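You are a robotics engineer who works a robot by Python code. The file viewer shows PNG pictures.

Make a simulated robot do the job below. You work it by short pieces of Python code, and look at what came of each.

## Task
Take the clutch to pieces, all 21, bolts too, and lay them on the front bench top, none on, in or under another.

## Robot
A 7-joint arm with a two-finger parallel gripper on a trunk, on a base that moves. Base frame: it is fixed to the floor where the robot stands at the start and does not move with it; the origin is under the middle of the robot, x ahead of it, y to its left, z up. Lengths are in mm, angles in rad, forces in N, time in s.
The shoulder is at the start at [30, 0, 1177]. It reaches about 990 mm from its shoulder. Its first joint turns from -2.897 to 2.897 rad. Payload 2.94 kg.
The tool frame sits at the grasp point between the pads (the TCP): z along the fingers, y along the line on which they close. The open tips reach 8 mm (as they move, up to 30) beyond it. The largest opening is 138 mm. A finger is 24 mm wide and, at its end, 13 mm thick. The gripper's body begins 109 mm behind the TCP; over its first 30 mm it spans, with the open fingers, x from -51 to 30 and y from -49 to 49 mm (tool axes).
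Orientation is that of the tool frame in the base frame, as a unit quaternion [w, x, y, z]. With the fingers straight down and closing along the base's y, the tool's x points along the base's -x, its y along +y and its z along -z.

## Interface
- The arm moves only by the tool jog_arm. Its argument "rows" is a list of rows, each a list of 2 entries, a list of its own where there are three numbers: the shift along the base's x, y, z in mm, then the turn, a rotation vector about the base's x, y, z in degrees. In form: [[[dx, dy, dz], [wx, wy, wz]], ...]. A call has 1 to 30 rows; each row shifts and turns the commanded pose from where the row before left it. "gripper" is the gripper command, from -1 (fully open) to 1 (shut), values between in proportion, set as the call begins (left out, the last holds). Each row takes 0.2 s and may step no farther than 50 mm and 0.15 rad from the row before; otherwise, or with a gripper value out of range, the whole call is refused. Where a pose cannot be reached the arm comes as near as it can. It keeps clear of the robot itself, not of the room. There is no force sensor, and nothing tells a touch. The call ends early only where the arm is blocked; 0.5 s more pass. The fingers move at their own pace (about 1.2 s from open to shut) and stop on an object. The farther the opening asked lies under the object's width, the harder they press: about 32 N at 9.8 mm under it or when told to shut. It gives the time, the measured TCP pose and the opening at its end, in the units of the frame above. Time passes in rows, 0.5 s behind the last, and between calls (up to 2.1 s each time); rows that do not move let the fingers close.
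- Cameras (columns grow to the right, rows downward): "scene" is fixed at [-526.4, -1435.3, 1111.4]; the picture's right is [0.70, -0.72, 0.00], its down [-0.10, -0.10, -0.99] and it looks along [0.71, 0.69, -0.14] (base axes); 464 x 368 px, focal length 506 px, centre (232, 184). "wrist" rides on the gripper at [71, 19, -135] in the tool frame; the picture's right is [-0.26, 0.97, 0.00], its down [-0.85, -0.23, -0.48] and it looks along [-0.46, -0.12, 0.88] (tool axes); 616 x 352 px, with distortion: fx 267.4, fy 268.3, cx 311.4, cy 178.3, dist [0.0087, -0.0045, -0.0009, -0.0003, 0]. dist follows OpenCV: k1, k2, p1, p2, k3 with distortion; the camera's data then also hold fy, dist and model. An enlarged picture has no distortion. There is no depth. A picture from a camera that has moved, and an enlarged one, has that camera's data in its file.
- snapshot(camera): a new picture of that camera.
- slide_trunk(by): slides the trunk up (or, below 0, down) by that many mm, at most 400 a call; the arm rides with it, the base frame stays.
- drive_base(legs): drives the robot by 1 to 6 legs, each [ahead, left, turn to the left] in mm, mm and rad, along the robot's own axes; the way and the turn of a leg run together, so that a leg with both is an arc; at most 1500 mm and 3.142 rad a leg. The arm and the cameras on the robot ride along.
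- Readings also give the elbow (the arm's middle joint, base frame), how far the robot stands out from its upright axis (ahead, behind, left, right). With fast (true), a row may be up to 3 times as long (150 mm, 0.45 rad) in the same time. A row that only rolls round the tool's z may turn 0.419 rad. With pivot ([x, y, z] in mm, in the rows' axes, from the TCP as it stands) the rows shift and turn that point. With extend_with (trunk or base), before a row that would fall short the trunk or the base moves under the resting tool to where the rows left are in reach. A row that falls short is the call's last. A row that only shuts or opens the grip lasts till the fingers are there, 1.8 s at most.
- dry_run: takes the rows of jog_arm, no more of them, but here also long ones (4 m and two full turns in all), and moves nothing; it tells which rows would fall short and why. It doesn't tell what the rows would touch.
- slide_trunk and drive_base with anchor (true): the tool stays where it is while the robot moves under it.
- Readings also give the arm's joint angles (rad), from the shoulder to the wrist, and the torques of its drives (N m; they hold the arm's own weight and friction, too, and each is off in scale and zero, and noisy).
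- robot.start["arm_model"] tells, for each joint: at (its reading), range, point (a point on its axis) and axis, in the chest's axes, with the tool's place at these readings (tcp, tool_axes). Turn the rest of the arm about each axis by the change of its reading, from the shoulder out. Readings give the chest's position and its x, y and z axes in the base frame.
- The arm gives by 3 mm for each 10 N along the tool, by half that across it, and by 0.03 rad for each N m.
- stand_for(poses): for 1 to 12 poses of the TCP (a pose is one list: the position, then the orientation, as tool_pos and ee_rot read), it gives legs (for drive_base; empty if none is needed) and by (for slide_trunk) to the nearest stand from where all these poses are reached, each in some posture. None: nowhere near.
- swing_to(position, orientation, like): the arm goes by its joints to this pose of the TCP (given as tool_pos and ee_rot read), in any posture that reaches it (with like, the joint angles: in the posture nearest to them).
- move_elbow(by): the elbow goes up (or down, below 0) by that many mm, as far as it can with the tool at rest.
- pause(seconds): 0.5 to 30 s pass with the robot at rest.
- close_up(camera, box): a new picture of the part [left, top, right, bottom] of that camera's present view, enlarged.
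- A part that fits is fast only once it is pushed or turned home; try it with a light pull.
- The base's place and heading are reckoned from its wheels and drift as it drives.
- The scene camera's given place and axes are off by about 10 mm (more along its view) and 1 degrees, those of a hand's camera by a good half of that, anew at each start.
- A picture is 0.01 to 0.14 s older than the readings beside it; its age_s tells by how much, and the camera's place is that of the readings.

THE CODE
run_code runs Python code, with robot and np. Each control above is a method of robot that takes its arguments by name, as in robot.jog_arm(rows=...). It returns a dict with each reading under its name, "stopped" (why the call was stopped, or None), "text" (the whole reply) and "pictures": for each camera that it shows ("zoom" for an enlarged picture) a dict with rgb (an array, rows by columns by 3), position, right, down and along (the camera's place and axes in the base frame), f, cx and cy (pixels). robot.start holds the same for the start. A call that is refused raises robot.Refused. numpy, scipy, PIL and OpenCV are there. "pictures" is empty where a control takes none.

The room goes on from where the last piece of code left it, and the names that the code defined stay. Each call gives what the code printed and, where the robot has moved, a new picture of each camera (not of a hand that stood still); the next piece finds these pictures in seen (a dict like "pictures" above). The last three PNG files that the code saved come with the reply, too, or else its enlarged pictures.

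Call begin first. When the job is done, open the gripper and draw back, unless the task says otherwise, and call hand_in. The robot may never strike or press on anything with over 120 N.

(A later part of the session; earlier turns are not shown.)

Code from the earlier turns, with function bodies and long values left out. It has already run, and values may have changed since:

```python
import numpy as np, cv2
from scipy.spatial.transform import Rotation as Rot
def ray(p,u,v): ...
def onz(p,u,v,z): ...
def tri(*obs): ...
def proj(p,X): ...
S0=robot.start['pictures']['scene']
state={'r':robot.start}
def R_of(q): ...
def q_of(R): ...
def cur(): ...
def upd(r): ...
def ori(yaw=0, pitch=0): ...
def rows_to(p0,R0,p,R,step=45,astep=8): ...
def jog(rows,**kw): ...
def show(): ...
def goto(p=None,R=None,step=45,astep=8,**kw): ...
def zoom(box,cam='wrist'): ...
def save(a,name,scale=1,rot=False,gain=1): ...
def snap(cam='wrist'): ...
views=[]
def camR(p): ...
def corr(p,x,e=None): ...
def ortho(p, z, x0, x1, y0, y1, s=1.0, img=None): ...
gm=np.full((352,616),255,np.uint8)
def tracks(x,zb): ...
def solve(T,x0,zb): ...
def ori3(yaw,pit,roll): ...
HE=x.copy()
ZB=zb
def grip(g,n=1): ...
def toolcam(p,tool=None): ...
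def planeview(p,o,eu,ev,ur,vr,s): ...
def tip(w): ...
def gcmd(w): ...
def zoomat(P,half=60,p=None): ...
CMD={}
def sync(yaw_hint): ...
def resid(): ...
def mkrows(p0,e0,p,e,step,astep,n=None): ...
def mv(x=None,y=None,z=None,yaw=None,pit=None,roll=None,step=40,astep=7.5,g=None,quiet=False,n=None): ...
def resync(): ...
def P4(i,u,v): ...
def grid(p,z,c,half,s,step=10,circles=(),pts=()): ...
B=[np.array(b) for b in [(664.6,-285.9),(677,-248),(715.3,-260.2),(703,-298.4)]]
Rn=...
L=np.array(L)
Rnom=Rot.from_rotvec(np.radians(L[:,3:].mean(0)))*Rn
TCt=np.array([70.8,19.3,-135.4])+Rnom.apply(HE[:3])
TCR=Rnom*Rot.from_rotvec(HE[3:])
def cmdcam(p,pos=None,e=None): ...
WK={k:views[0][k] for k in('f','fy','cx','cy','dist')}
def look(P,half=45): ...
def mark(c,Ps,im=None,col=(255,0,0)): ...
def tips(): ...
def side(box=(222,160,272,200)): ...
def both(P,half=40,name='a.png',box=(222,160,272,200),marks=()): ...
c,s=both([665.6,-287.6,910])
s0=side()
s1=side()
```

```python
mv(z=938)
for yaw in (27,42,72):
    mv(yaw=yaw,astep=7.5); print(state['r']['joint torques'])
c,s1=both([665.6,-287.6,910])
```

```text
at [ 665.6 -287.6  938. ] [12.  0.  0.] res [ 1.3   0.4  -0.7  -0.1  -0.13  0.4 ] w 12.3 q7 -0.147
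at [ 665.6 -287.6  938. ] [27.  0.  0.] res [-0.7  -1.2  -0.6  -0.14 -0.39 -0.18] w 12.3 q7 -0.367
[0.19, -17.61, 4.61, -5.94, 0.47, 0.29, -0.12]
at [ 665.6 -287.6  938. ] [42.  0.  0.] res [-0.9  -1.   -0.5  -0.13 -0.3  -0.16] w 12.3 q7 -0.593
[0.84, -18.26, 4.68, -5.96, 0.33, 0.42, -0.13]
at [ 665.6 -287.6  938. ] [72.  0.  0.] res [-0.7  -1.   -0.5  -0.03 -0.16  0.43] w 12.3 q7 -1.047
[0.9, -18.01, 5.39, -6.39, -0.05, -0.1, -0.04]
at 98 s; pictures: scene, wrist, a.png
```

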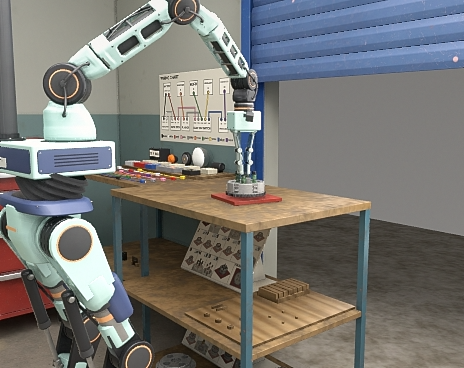

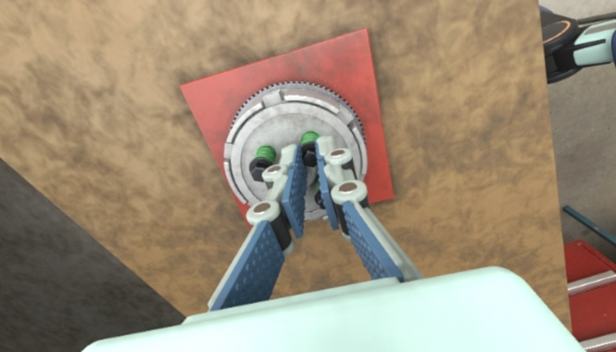

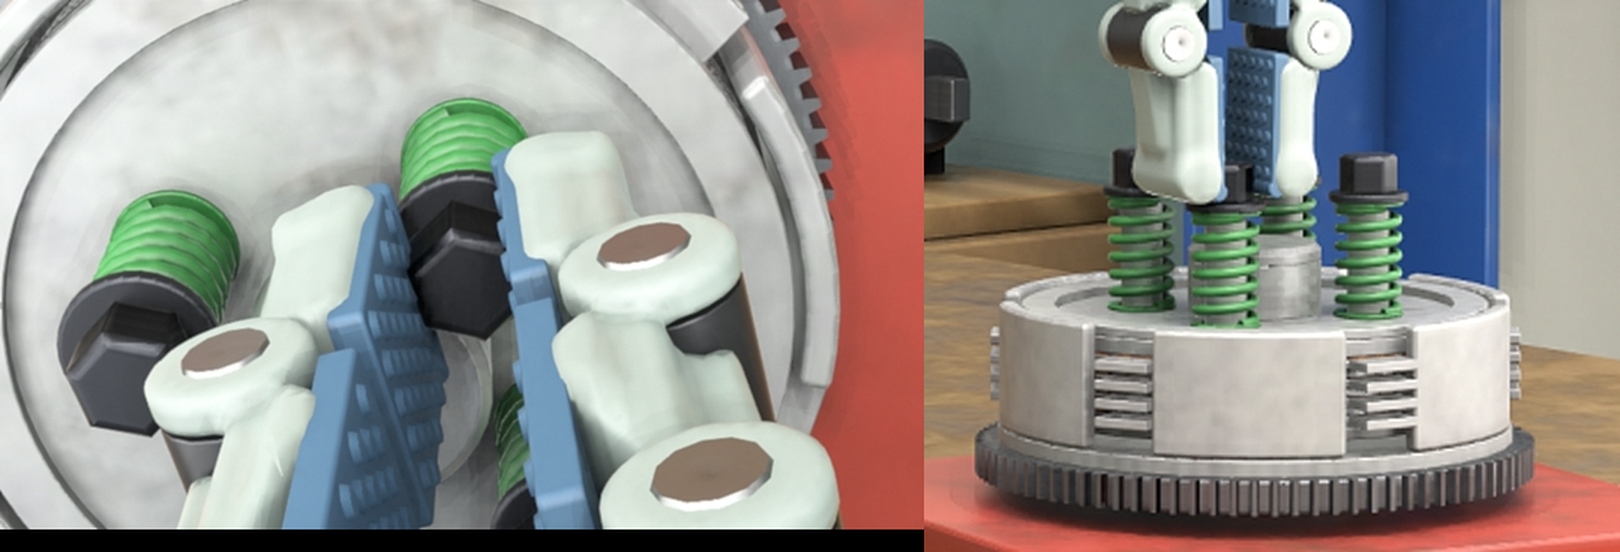

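```python
mv(yaw=132,astep=12); print(state['r']['joint torques'])
mv(z=941);print(state['r']['joint torques'])
c,s1=both([665.6,-287.6,910])
```

```text
at [ 665.6 -287.6  938. ] [132.   0.   0.] res [-1.1  -1.6  -0.4   0.15  0.06  0.2 ] w 12.3 q7 -1.976
[0.2, -17.95, 7.12, -5.33, 0.07, -0.44, 0.06]
at [ 665.6 -287.6  941. ] [132.   0.   0.] res [ 1.9  -2.1  -2.6   0.15  0.06  0.1 ] w 12.3 q7 -1.972
[-0.05, -20.58, 8.1, -7.46, 0.07, 0.13, -0.05]
at 100 s; pictures: scene, wrist, a.png
```

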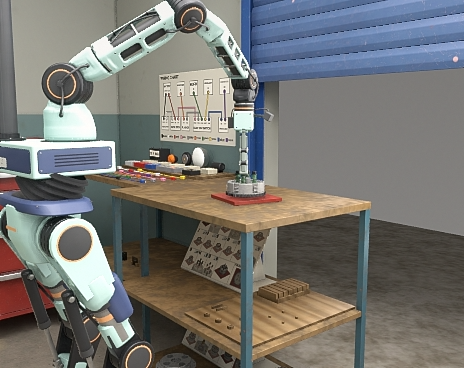

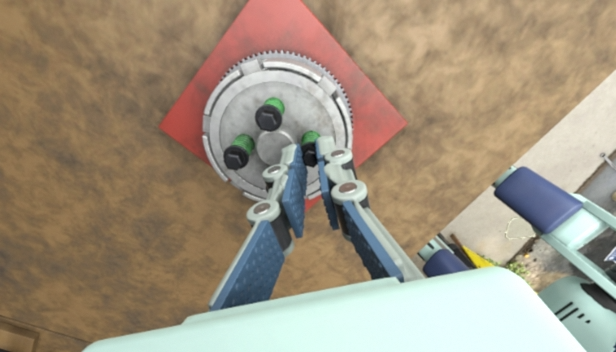

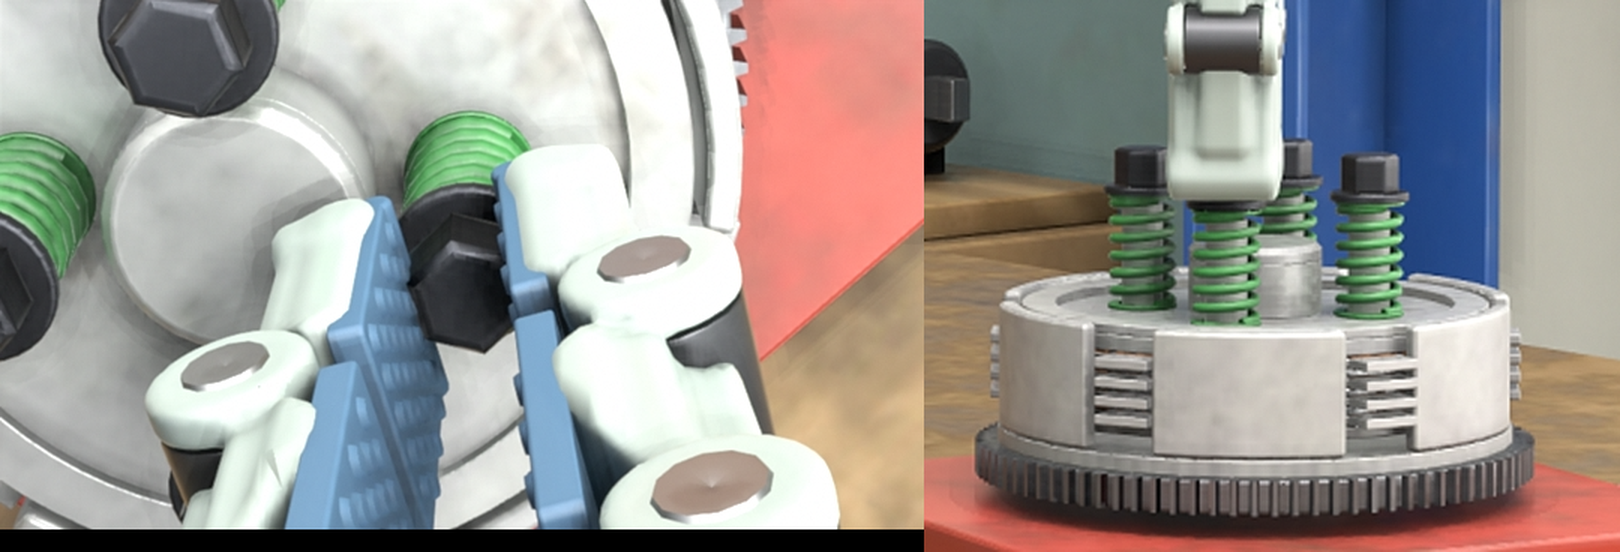

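```python
def stroke(z,lo=-108,hi=132,rise=0.6):
    mv(z=z,quiet=True); grip(gcmd(24))
    mv(yaw=lo,astep=20,quiet=True)
    w=grip(1); r0=resid()
    mv(yaw=hi,astep=15,quiet=True); r1=resid(); tq=state['r']['joint torques']
    mv(z=z+3,quiet=True); r2=resid()
    print('z',z,'w',w,state['r']['width'],'grip',r0[:3],'end',r1[:3],'pull',r2[:3],'tq',tq[1],tq[6],state['r']['joint torques'][1],'q7',state['r']['joint angles'][6])
    return r1,r2
mv(665.3,-288.2,938.3)
stroke(938.3)
c,s1=both([665.6,-287.6,910])
```

```text
at [ 665.3 -288.2  938.3] [132.   0.   0.] res [ 1.8  -1.3   0.    0.16 -0.2   0.1 ] w 12.3 q7 -1.969
z 938.3 w 11.9 11.9 grip [0.9 0.  1.9] end [ 0.7 -0.3  1.4] pull [ 0.9 -0.2 -1.5] tq -17.36 -0.05 -19.68 q7 -1.977
at 108 s; pictures: scene, wrist, a.png
```

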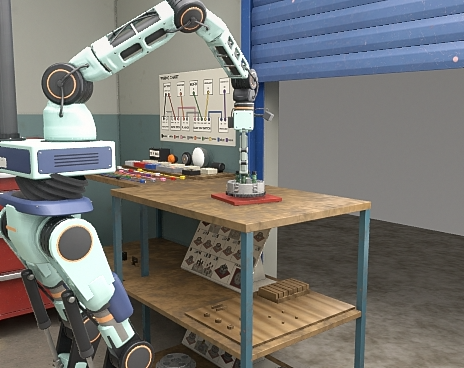

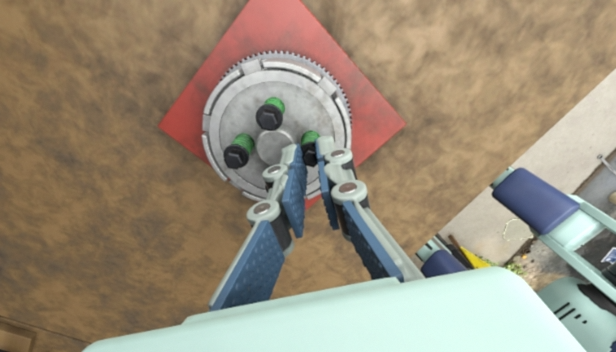

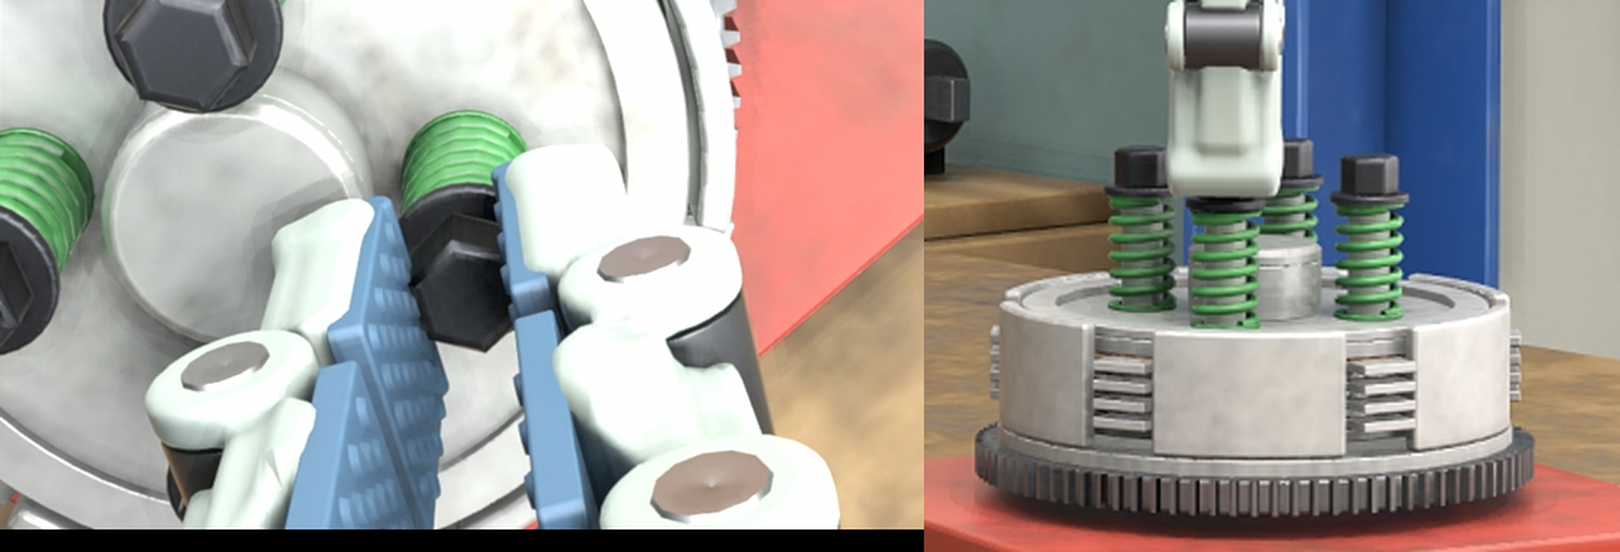

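```python
z=939.0
for i in range(3):
    r1,r2=stroke(z)
    if r1[2]-r2[2]<1.2: print('free?');break
    z+=0.7
c,s1=both([665.6,-287.6,910])
```

```text
z 939.0 w 11.8 11.8 grip [0.8 0.1 0. ] end [ 0.5 -1.5  1.4] pull [ 0.4 -0.4 -1.2] tq -16.52 -0.07 -19.7 q7 -1.977
z 939.7 w 12.2 12.2 grip [ 0.4 -0.7  1. ] end [ 0.2 -0.4  1.6] pull [ 0.8  0.6 -1.5] tq -17.36 -0.01 -19.74 q7 -1.976
z 940.4000000000001 w 11.9 11.9 grip [0.8 0.5 0.8] end [0.3 0.  1.1] pull [ 0.5  0.1 -1.9] tq -17.13 0.03 -19.97 q7 -1.977
at 134 s; pictures: scene, wrist, a.png
```

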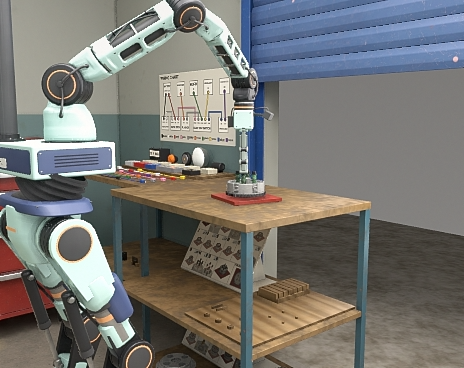

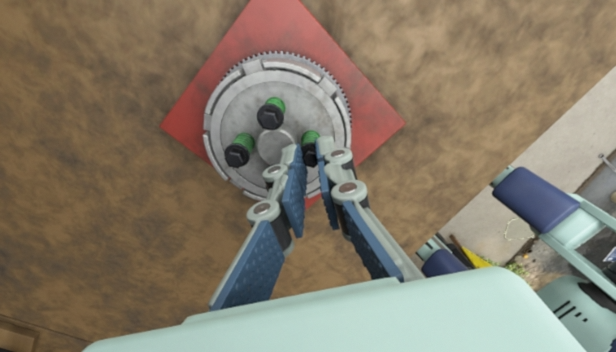

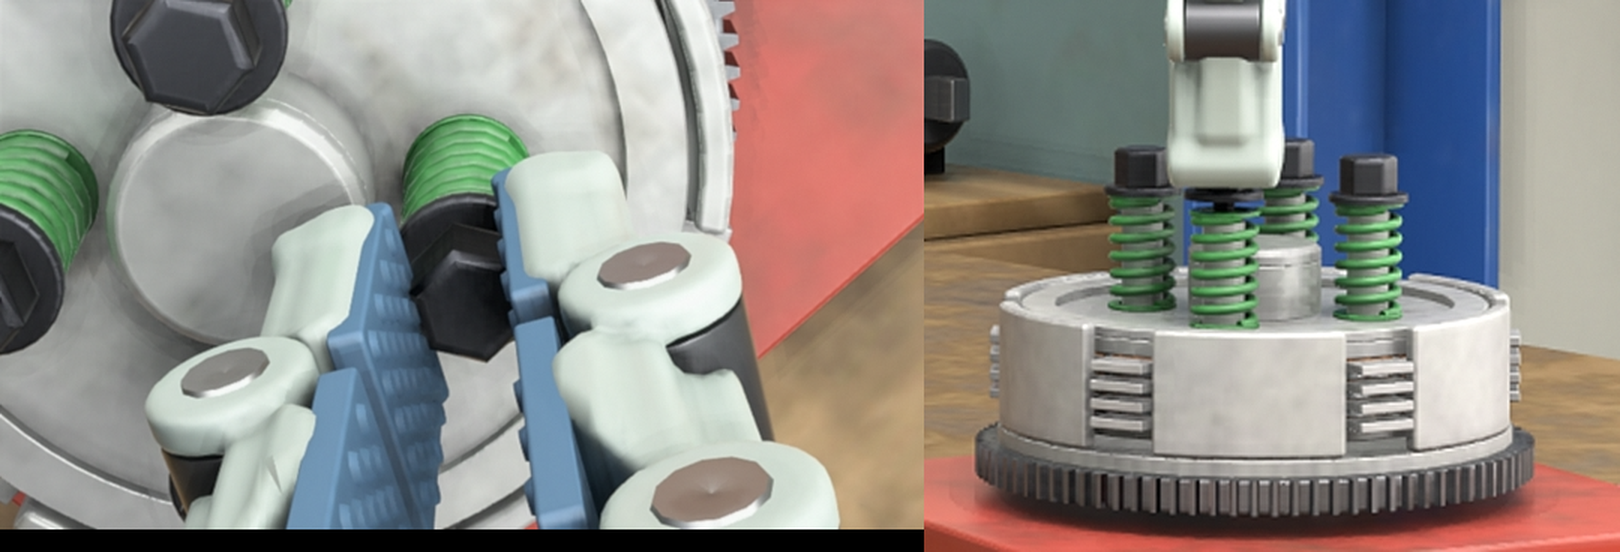

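```python
for i in range(6):
    r1,r2=stroke(z)
    if r1[2]-r2[2]<1.5 or state['r']['joint torques'][1]>-18.6: print('free?');break
    z+=0.67
c,s1=both([665.6,-287.6,915])
```

```text
z 941.1000000000001 w 12.1 12.1 grip [0.2 0.1 0.4] end [0.5 0.4 2. ] pull [ 0.6  0.5 -0.9] tq -16.95 0.04 -19.53 q7 -1.965
z 941.7700000000001 w 12.1 12.1 grip [0.2  0.7  1.23] end [ 1.5  -0.5  -0.17] pull [ 1.6  -0.4  -3.07] tq -18.11 -0.03 -19.82 q7 -1.967
z 942.44 w 12.1 12.1 grip [ 1.2  -0.3  -0.94] end [ 1.1  -1.1   0.76] pull [ 1.2  -1.   -2.14] tq -16.8 -0.02 -19.55 q7 -1.962
z 943.11 w 12.0 12.0 grip [ 1.   -1.3  -0.21] end [ 1.1  -1.3   0.09] pull [-0.5   0.2   0.69] tq -17.54 -0.02 -17.62 q7 -1.974
free?
at 169 s; pictures: scene, wrist, a.png
```

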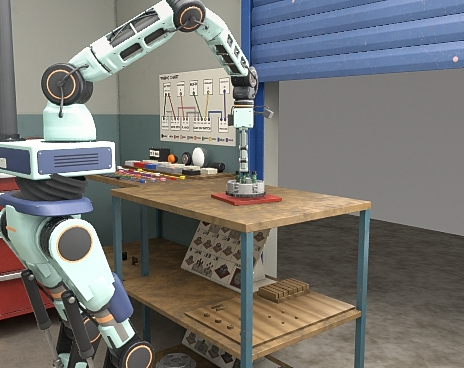

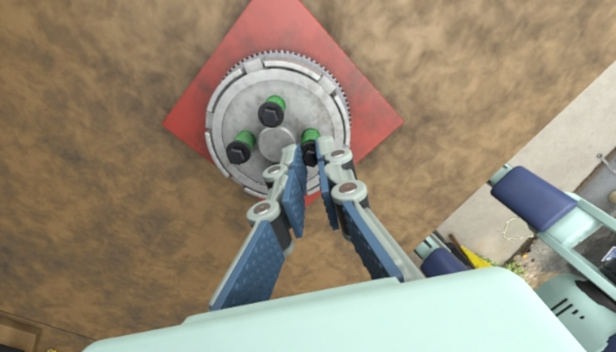

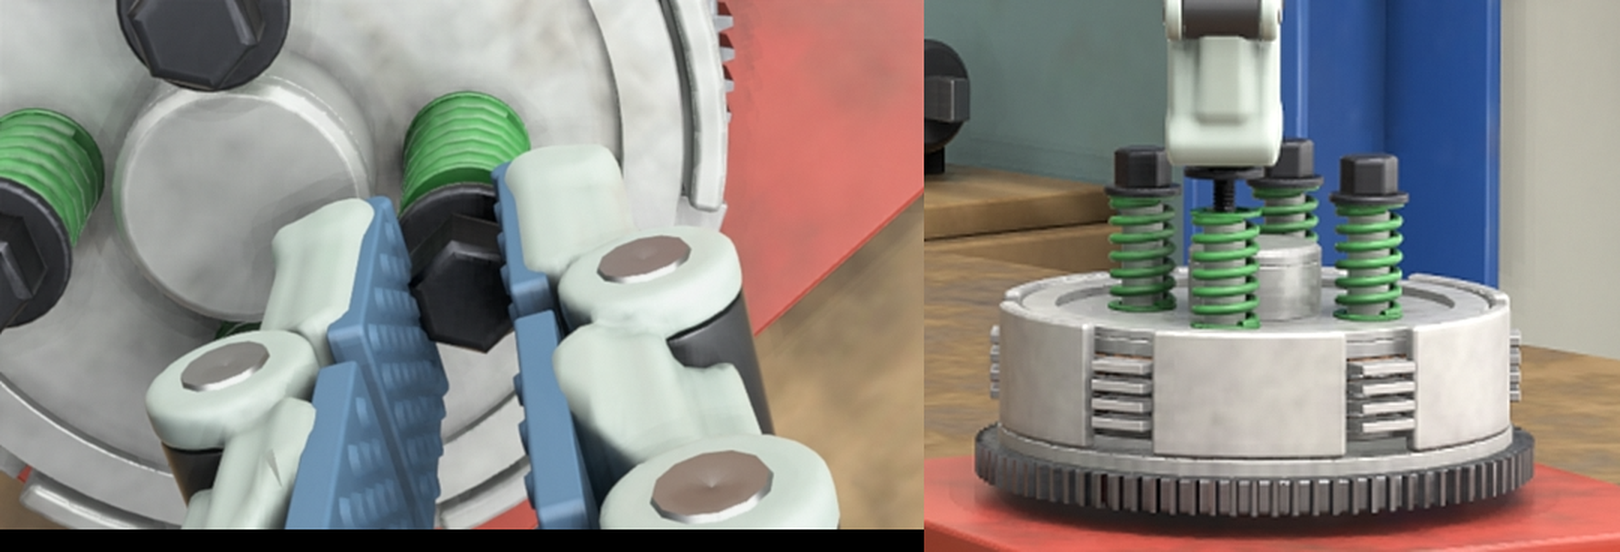

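```python
mv(z=952,step=3);print(state['r']['joint torques'])
mv(z=965,step=4);print(state['r']['joint torques'])
c,s1=both([665.6,-287.6,930],box=(222,152,272,192))
```

```text
at [ 665.3 -288.2  952. ] [132.   0.   0.] res [ 0.2   0.4   0.8  -0.1   0.05  0.1 ] w 12.0 q7 -1.977
[0.48, -17.43, 6.45, -5.94, 0.05, 0.06, -0.05]
at [ 665.3 -288.2  965. ] [132.   0.   0.] res [ 0.5  -0.8  -0.5  -0.1   0.05  0.1 ] w 12.0 q7 -1.988
[0.76, -17.29, 6.36, -5.7, 0.12, 0.1, -0.03]
at 171 s; pictures: scene, wrist, a.png
```

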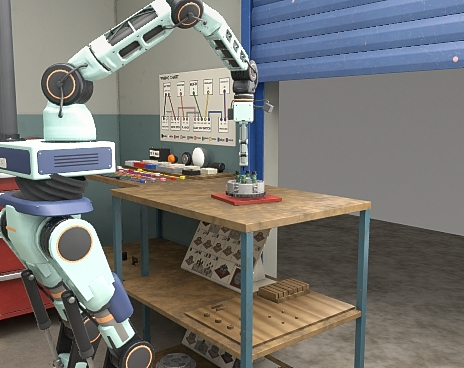

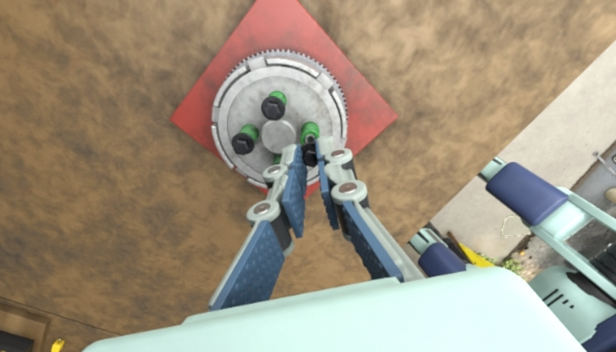

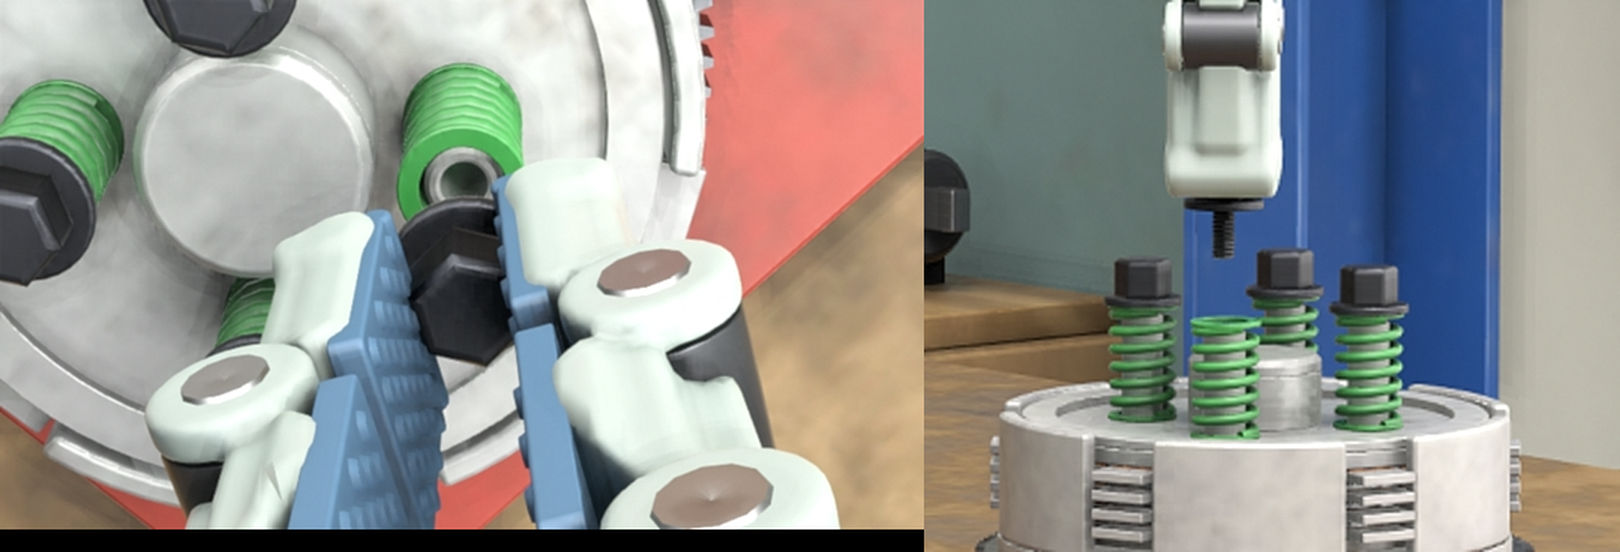

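```python
mv(z=1000); mv(600,-120,1180,yaw=15,step=45,astep=8)
w=cmdcam(snap())
def benchmap(ws,name='map.png',circles=(),s=1.3):
    acc=None
    for w in ws:
        o=ortho(w,ZB,400,1060,-600,320,s).astype(float); m=ortho(w,ZB,400,1060,-600,320,s,cv2.erode(w.get('mask',np.full((352,616),255,np.uint8)),np.ones((3,3))))>250
        if acc is None: acc=o*m[...,None];have=m
        else: acc[~have&m]=o[~have&m];have|=m
    im=acc.astype(np.uint8).copy()
    for x in range(400,1060,50): cv2.line(im,(0,int((1060-x)*s)),(12,int((1060-x)*s)),(255,255,0));cv2.putText(im,str(x),(14,int((1060-x)*s)+4),0,0.4,(0,255,255))
    for y in range(-600,320,50): cv2.line(im,(int((320-y)*s),0),(int((320-y)*s),12),(255,255,0));cv2.putText(im,str(y),(int((320-y)*s)-14,24),0,0.4,(0,255,255))
    for x,y,r_ in circles: cv2.circle(im,(int((320-y)*s),int((1060-x)*s)),int(r_*s),(255,255,255),1)
    save(im,name)
ws=[]
for v in views:
    c=corr(v,HE);c['mask']=gm;ws.append(c)
benchmap([ws[i] for i in (0,5,3,10,9,14,17,12,15)]+[w])
```

```text
at [ 665.3 -288.2 1000. ] [132.   0.   0.] res [ 0.3  -0.2  -0.2  -0.1   0.05  0.1 ] w 12.0 q7 -2.005
at [ 600. -120. 1180.] [15.  0.  0.] res [-0.9   0.1   0.   -0.11 -0.01  0.06] w 12.0 q7 0.03
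at 175 s; pictures: scene, wrist, map.png
```

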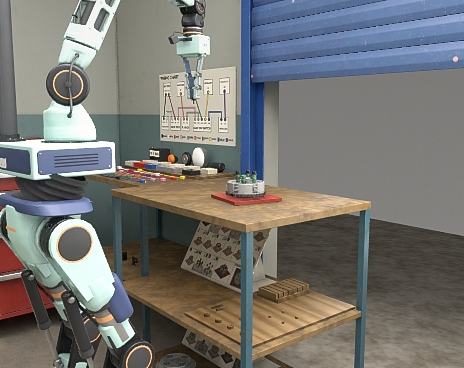

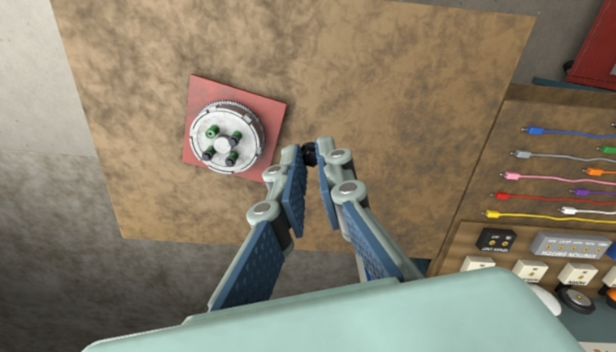

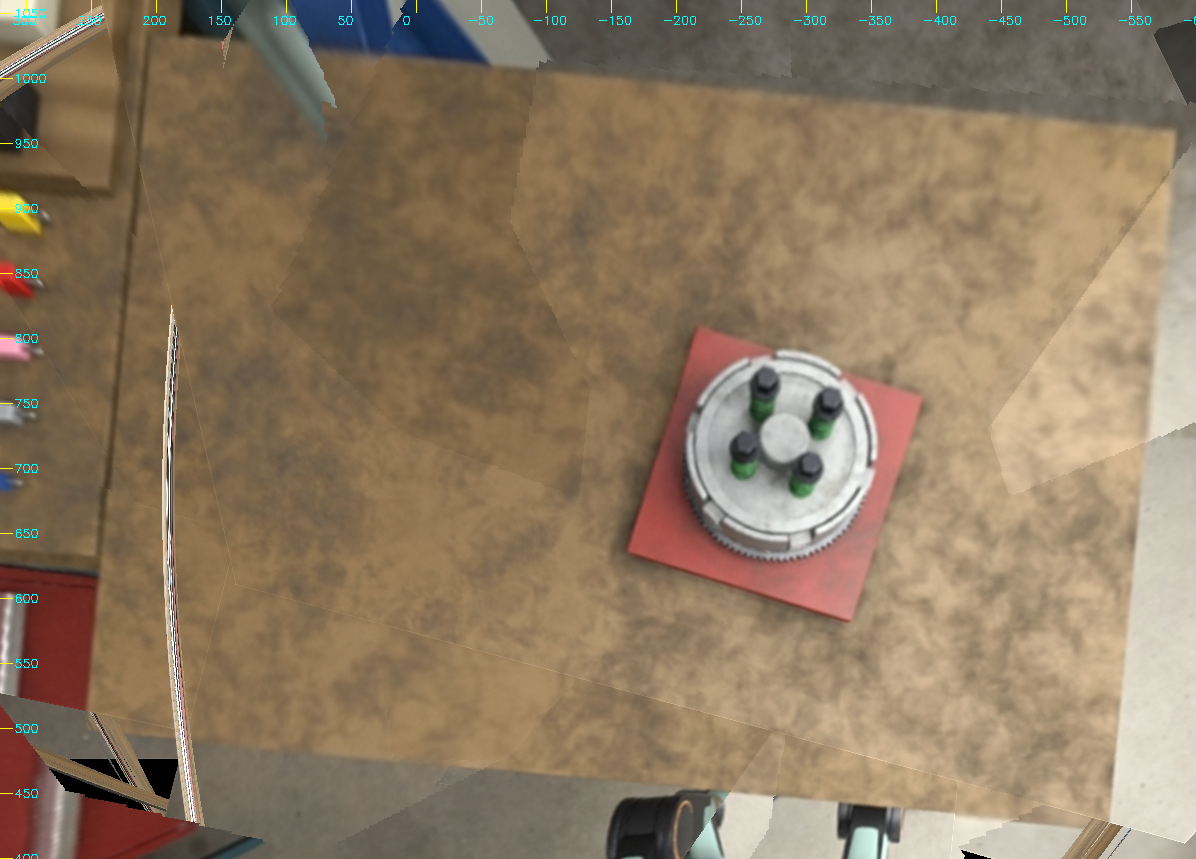

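```python
def dry(p,e):
    rows=mkrows(CMD['p'],CMD['e'],np.array(p,float),np.array(e,float),1,1,n=20)
    return robot.dry_run(rows=rows)['text']
for p,e in [((830,-85,835),(0,0,0)),((800,-470,835),(0,0,0)),((712,75,835),(0,0,0)),((850,60,835),(0,0,0)),((720,180,850),(0,0,0)),((900,100,855),(15,-48,0)),((900,-100,855),(5,-48,0)),((900,-300,855),(-5,-25,0)),((520,-445,835),(0,0,0))]:
    print(p,e,dry(p,e)[:230])
```

```text
(830, -85, 835) (0, 0, 0) every row is in reach
(800, -470, 835) (0, 0, 0) would fall short: row 19, 20 (row 19: the arm is stretched; short by 9.0 mm and 0.0 rad; no clear posture reaches the last pose from here; it does with the base 100.0 mm ahead and 0.0 to the left; it does with the tool turned by [
(712, 75, 835) (0, 0, 0) every row is in reach
(850, 60, 835) (0, 0, 0) would fall short: row 18, 19, 20 (row 18: the arm is stretched; short by 21.0 mm and 0.017 rad; no clear posture reaches the last pose from here; it does with the base 200.0 mm ahead and 0.0 to the left; it does with the tool turn
(720, 180, 850) (0, 0, 0) every row is in reach
(900, 100, 855) (15, -48, 0) every row is in reach
(900, -100, 855) (5, -48, 0) every row is in reach
(900, -300, 855) (-5, -25, 0) every row is in reach
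(520, -445, 835) (0, 0, 0) every row is in reach
at 175 s; pictures: scene, wrist
```

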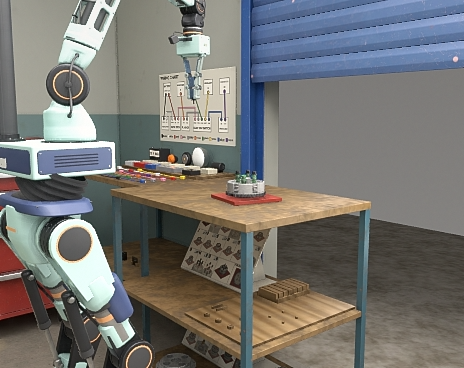

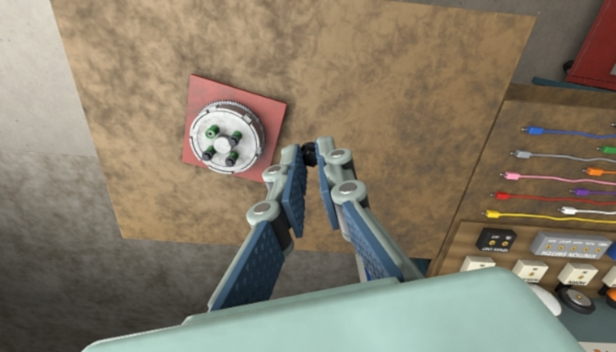

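```python
def sideat(P,hw=25):
    u,v=proj(S0,P)[0]+SOFF
    return zoom([u-hw,v-hw*0.8,u+hw,v+hw*0.8],'scene')
SOFF=np.array([222+(1226-924)/13.92,160+166/13.85])-proj(S0,[665,-287,914])[0]; print(SOFF)
def both2(P,half=40,name='a.png',hw=25,marks=()):
    c=look(P,half); s=sideat(P,hw)
    im=mark(c,marks) if len(marks) else c['rgb']
    h=max(im.shape[0],s['rgb'].shape[0]); pad=lambda a:np.pad(a,((0,h-a.shape[0]),(0,0),(0,0)))
    save(np.hstack([pad(im),pad(s['rgb'])]),name,1.5); return c,s
mv(899,112,960,yaw=15,pit=-48,step=45)
mv(z=880);r=mv(z=860,step=8);print(r['joint torques'])
c,s=both2([930,120,825],50)
```

```text
[ 8.52 -2.65]
at [899. 112. 960.] [ 15. -48.   0.] res [ 0.5  -0.3   0.2  -0.24 -0.1  -0.03] w 12.0 q7 0.946
at [899. 112. 880.] [ 15. -48.   0.] res [ 0.4   0.3   0.   -0.34 -0.16 -0.06] w 12.0 q7 1.031
at [899. 112. 860.] [ 15. -48.   0.] res [-1.3   0.1   0.6  -0.24 -0.14 -0.01] w 12.0 q7 1.038
[0.0, -23.05, -3.61, -7.33, 0.3, -0.86, 0.03]
at 180 s; pictures: scene, wrist, a.png
```

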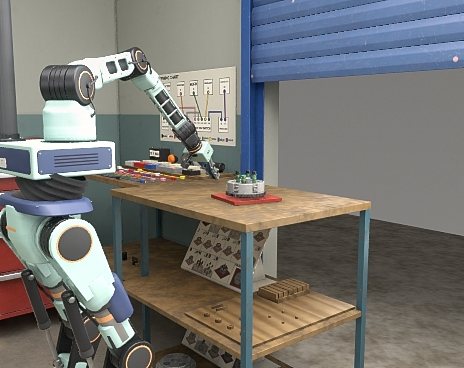

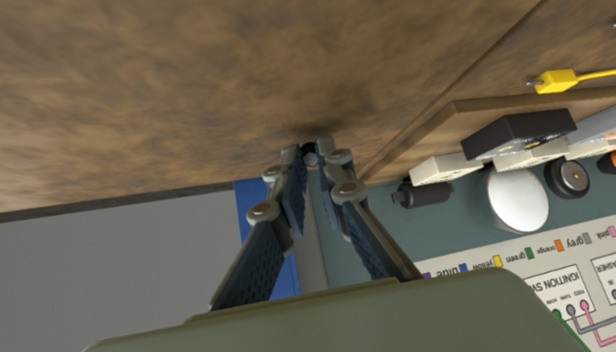

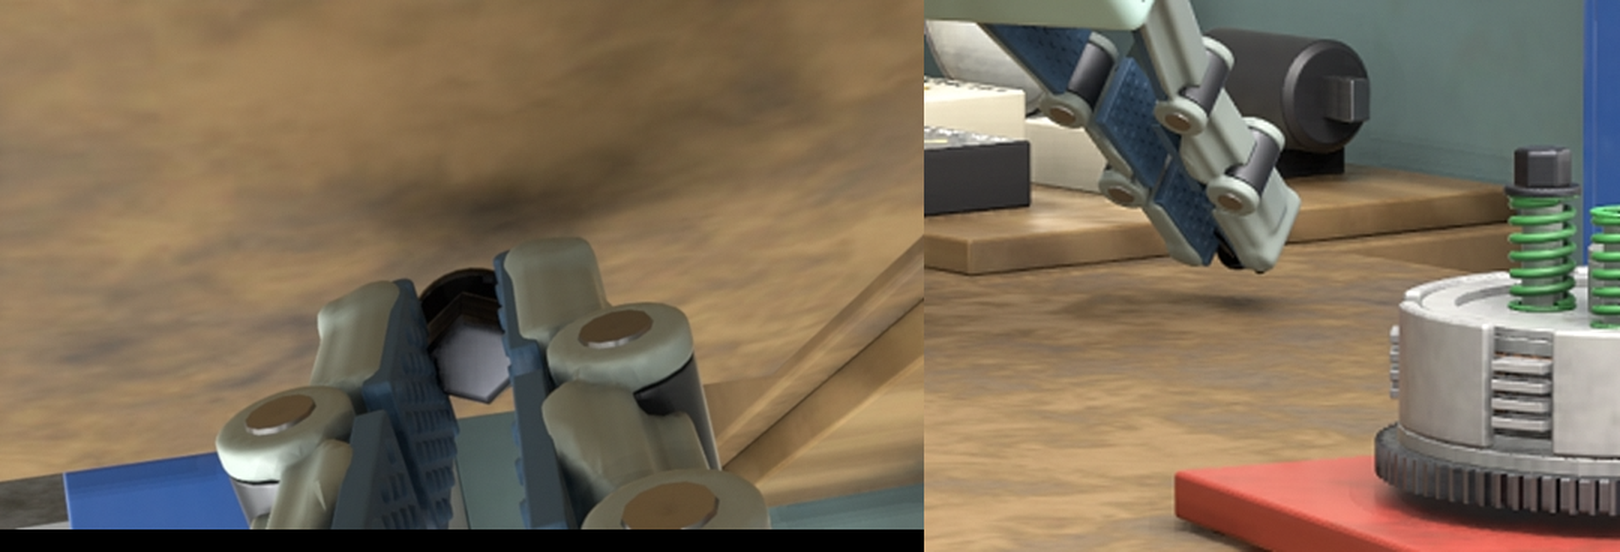

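```python
def creep(z1,dz=1.0,thr=1.3,j=1):
    base=[]
    while CMD['p'][2]>z1+1e-6:
        r=mv(z=max(z1,CMD['p'][2]-dz),quiet=True); t=r['joint torques']
        print(round(CMD['p'][2],1),r['tool_pos'][2],t[1],t[3],t[5])
        if len(base)>=2 and t[j]-np.mean(base[:3])>thr: print('touch');return True
        base.append(t[j])
    return False
creep(849,1.2)
c,s=both2([930,120,825],50)
```

```text
858.8 859.3 -23.33 -7.8 -0.75
857.6 857.2 -22.83 -7.94 -0.74
856.4 856.6 -23.6 -7.49 -0.75
855.2 855.6 -22.95 -7.5 -0.83
854.0 854.2 -23.31 -7.49 -0.74
852.8 852.2 -23.56 -7.8 -0.72
851.6 852.5 -23.59 -7.27 -0.77
850.4 850.6 -22.67 -7.6 -0.73
849.2 850.4 -22.55 -6.76 -0.74
849.0 850.3 -20.77 -7.09 -0.67
touch
at 184 s; pictures: scene, wrist, a.png
```

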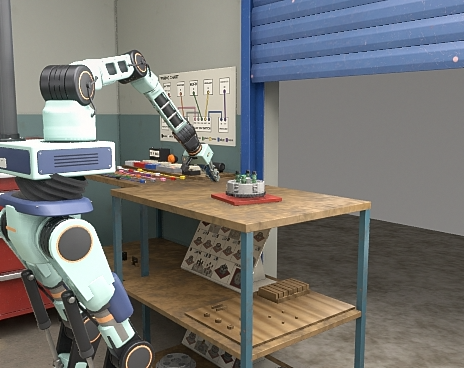

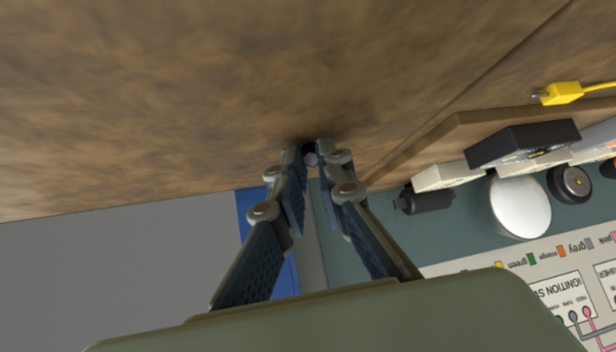

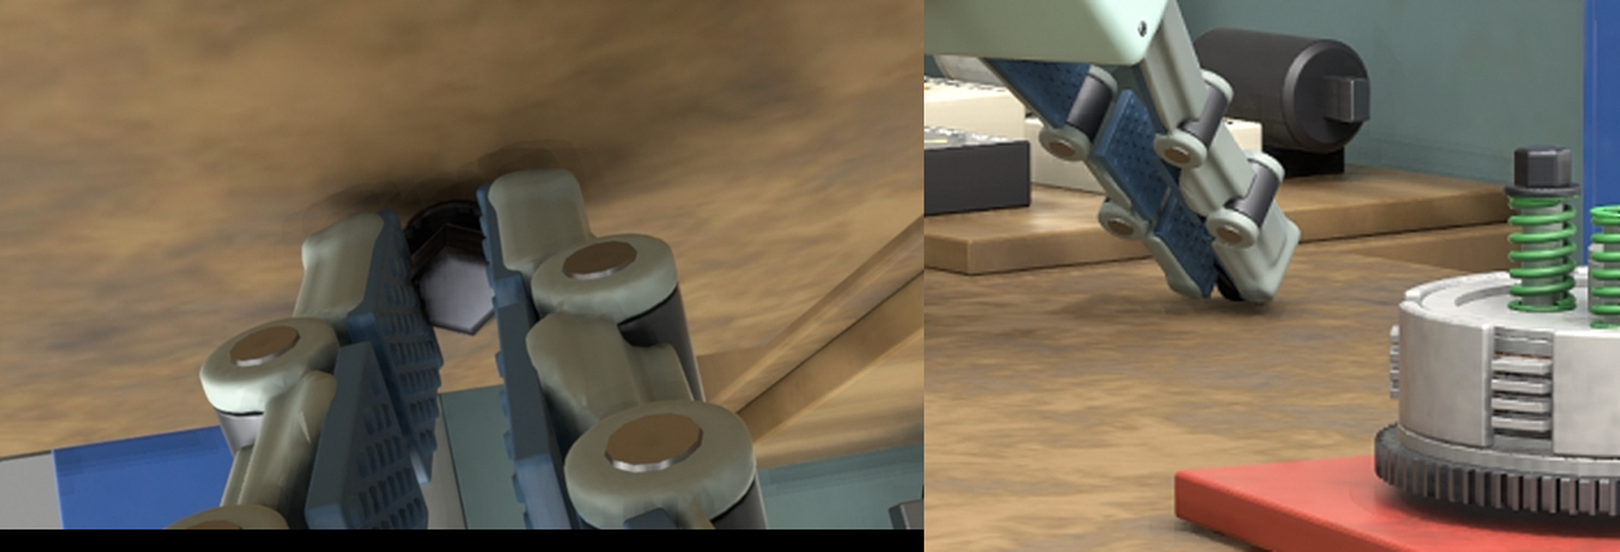

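```python
mv(z=850.5); grip(gcmd(30)); robot.pause(seconds=0.5)
mv(z=900,step=15)
c,s=both2([925,120,825],60)
```

```text
at [899.  112.  850.5] [ 15. -48.   0.] res [-0.4  -0.5  -0.1  -0.34 -0.16 -0.06] w 12.0 q7 1.042
at [899. 112. 900.] [ 15. -48.   0.] res [-0.7  -0.2  -0.6  -0.34 -0.16 -0.06] w 29.8 q7 0.993
at 187 s; pictures: scene, wrist, a.png
```

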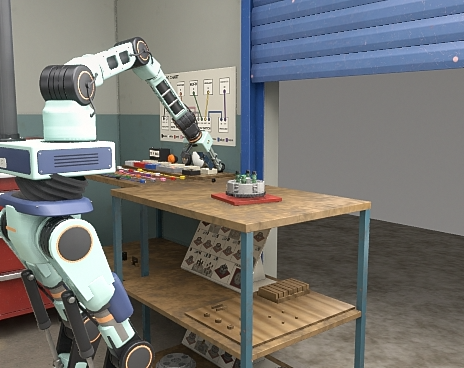

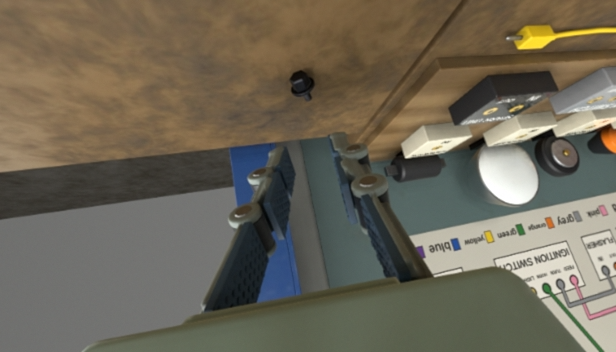

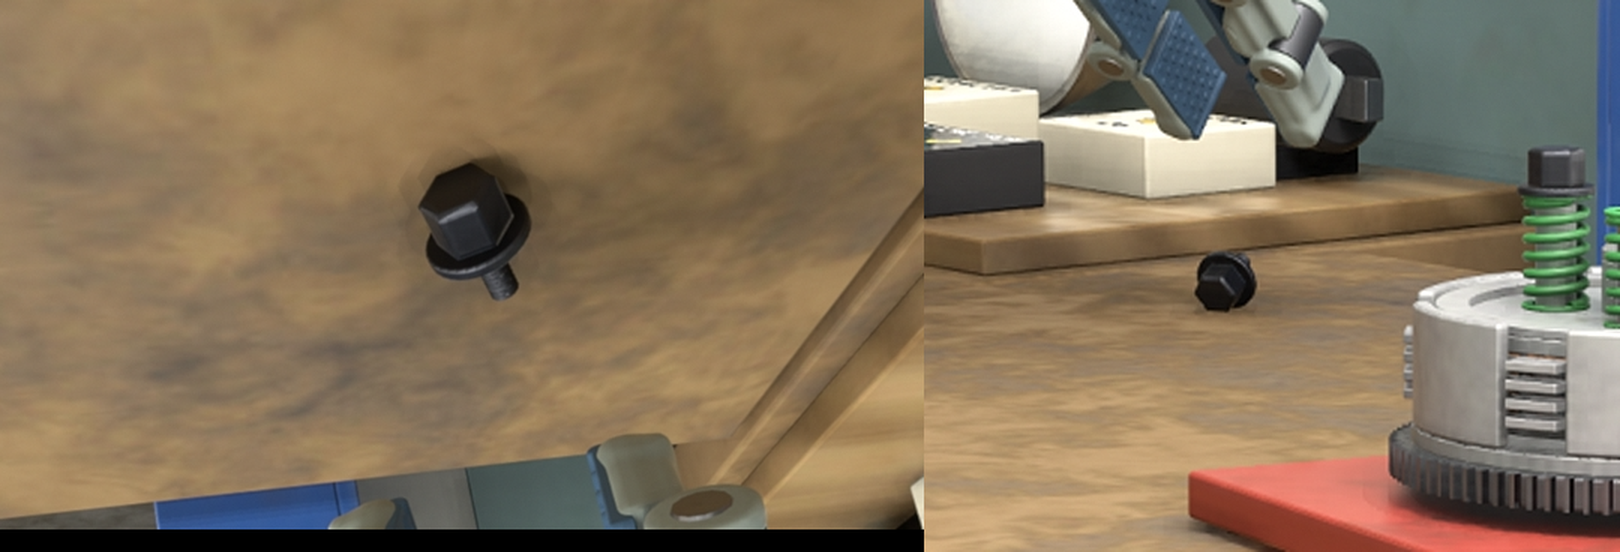

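```python
mv(z=980,quiet=True); mv(740,-150,1000,yaw=12,pit=0,step=45,quiet=True,g=gcmd(24))
def measure(P,z,zh,yaws,half=17.6,s=14,name='a.png',step=5,circles=()):
    cs=[]
    for yaw in yaws:
        mv(P[0],P[1],zh,yaw=yaw,astep=20 if np.allclose(CMD['p'],[P[0],P[1],zh]) else 7.5)
        robot.pause(seconds=0.5)
        cs.append(look([*P,z],max(30,half*1.9)))
    save(np.hstack([grid(c,z,P,half,s,step,pts=[P],circles=circles) for c in cs]),name,gain=1.3)
    return cs
mv(715.3,-260.2,980)
cs=measure([715.3,-260.2],916,955,[12,102,-78])
```

```text
at [ 715.3 -260.2  980. ] [12.  0.  0.] res [ 0.4  -0.6  -0.2   0.01 -0.11  0.29] w 24.1 q7 -0.037
at [ 715.3 -260.2  955. ] [12.  0.  0.] res [-1.1  -1.3  -0.2  -0.2  -0.25  0.17] w 24.1 q7 -0.024
at [ 715.3 -260.2  955. ] [102.   0.   0.] res [-0.8  -1.3   0.2   0.18 -0.14  0.5 ] w 24.1 q7 -1.461
at [ 715.3 -260.2  955. ] [-78.   0.   0.] res [ 1.4   0.5   0.6   0.07  0.09 -0.07] w 24.1 q7 1.367
at 198 s; pictures: scene, wrist, a.png
```

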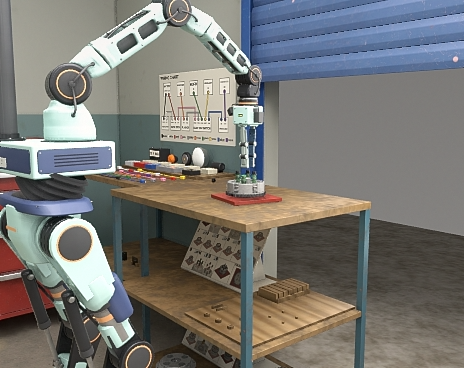

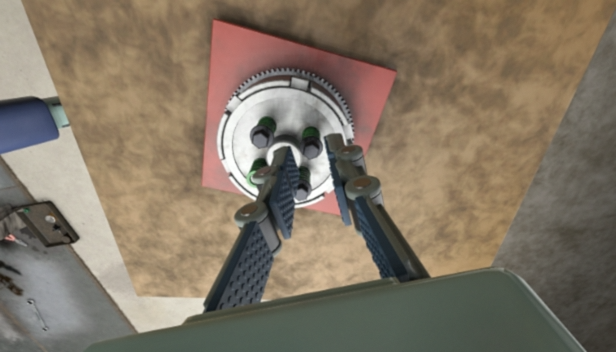

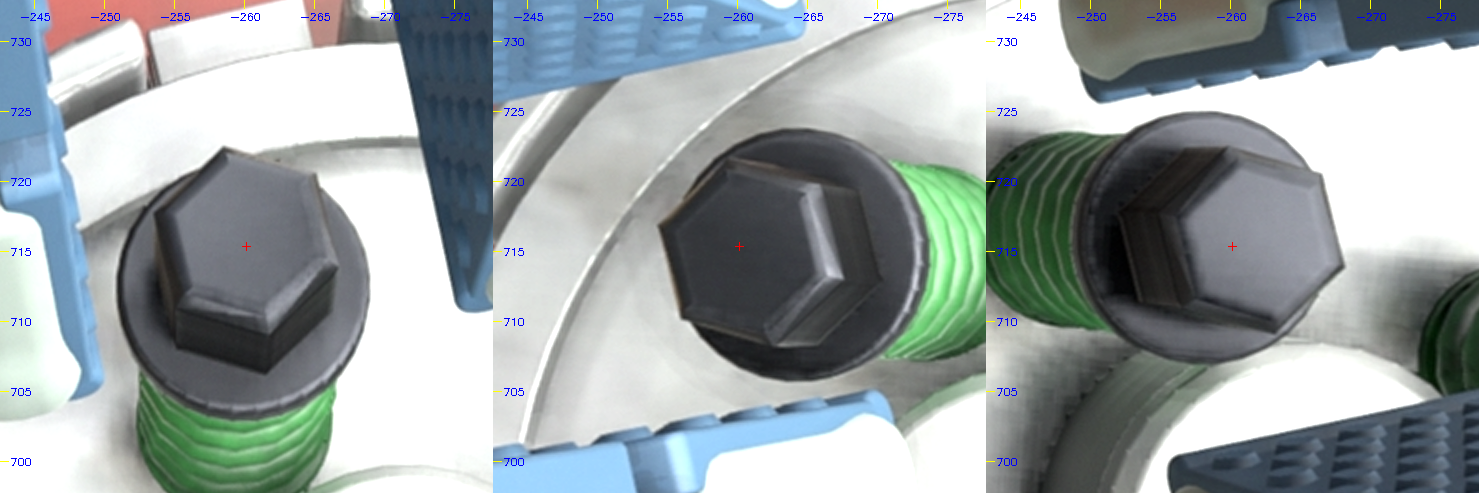

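```python
def unscrew(P,z=938.2,lo=-108,hi=132,n0=0,nmax=11):
    mv(P[0],P[1],None,quiet=True)
    for i in range(n0,nmax):
        zi=z+0.667*i
        if i>n0: grip(gcmd(24))
        mv(yaw=lo,astep=20,quiet=True); mv(z=zi,step=6,quiet=True)
        w=grip(1); r0=resid()
        if not 11<w<13.0: print('odd width',w); return False
        mv(yaw=hi,astep=15,quiet=True); r1=resid(); tq=state['r']['joint torques']
        print(i,'w',w,state['r']['width'],r0[:3],r1[:3],r1[5].round(2),'tq',tq[1],tq[6],end=' ')
        if i>=7:
            mv(z=zi+3.5,quiet=True); r2=resid(); t2=state['r']['joint torques']
            print('pull',r2[:3],t2[1])
            if r1[2]-r2[2]<1.8 and tq[1]-t2[1]<1.5: print('free'); return True
            mv(z=zi+0.6,quiet=True)
        else: print()
    return False
ok=unscrew([715.5,-260.9])
c,s=both2([715.5,-260.9,915])
```

```text
0 w 12.3 11.8 [-0.4  0.2 -0.1] [ 0.9 -0.6  1.3] 0.56 tq -18.74 -0.04 
1 w 12.0 12.0 [0.1  0.2  1.43] [-1.4   0.    0.63] 0.46 tq -17.93 -0.04 
2 w 12.0 12.0 [-0.7   0.7   1.27] [-0.7   0.8   1.87] 0.35 tq -17.57 -0.05 
3 w 12.0 12.0 [0.1 0.5 1. ] [0.1 0.4 0.4] 0.2 tq -18.13 0.04 
4 w 11.9 11.9 [-0.1   1.   -0.27] [-1.8  -1.3   1.53] 0.1 tq -18.28 -0.07 
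5 w 12.0 12.0 [ 0.2   0.6  -1.24] [ 0.    0.7  -0.54] 0.1 tq -18.71 -0.05 
6 w 11.6 11.6 [0.3 0.3 1.3] [-0.7  0.8  0.2] 0.2 tq -18.21 -0.07 
7 w 12.0 12.0 [ 0.7  -0.6   1.33] [ 0.9  -0.2   1.63] 0.35 tq -18.03 0.03 pull [ 0.    0.4  -0.47] -19.43
8 w 12.0 12.0 [-0.2   0.2   0.26] [0.1  0.   0.46] 0.35 tq -19.54 0.05 pull [-0.2  -0.1   0.86] -19.63
free
at 272 s; pictures: scene, wrist, a.png
```

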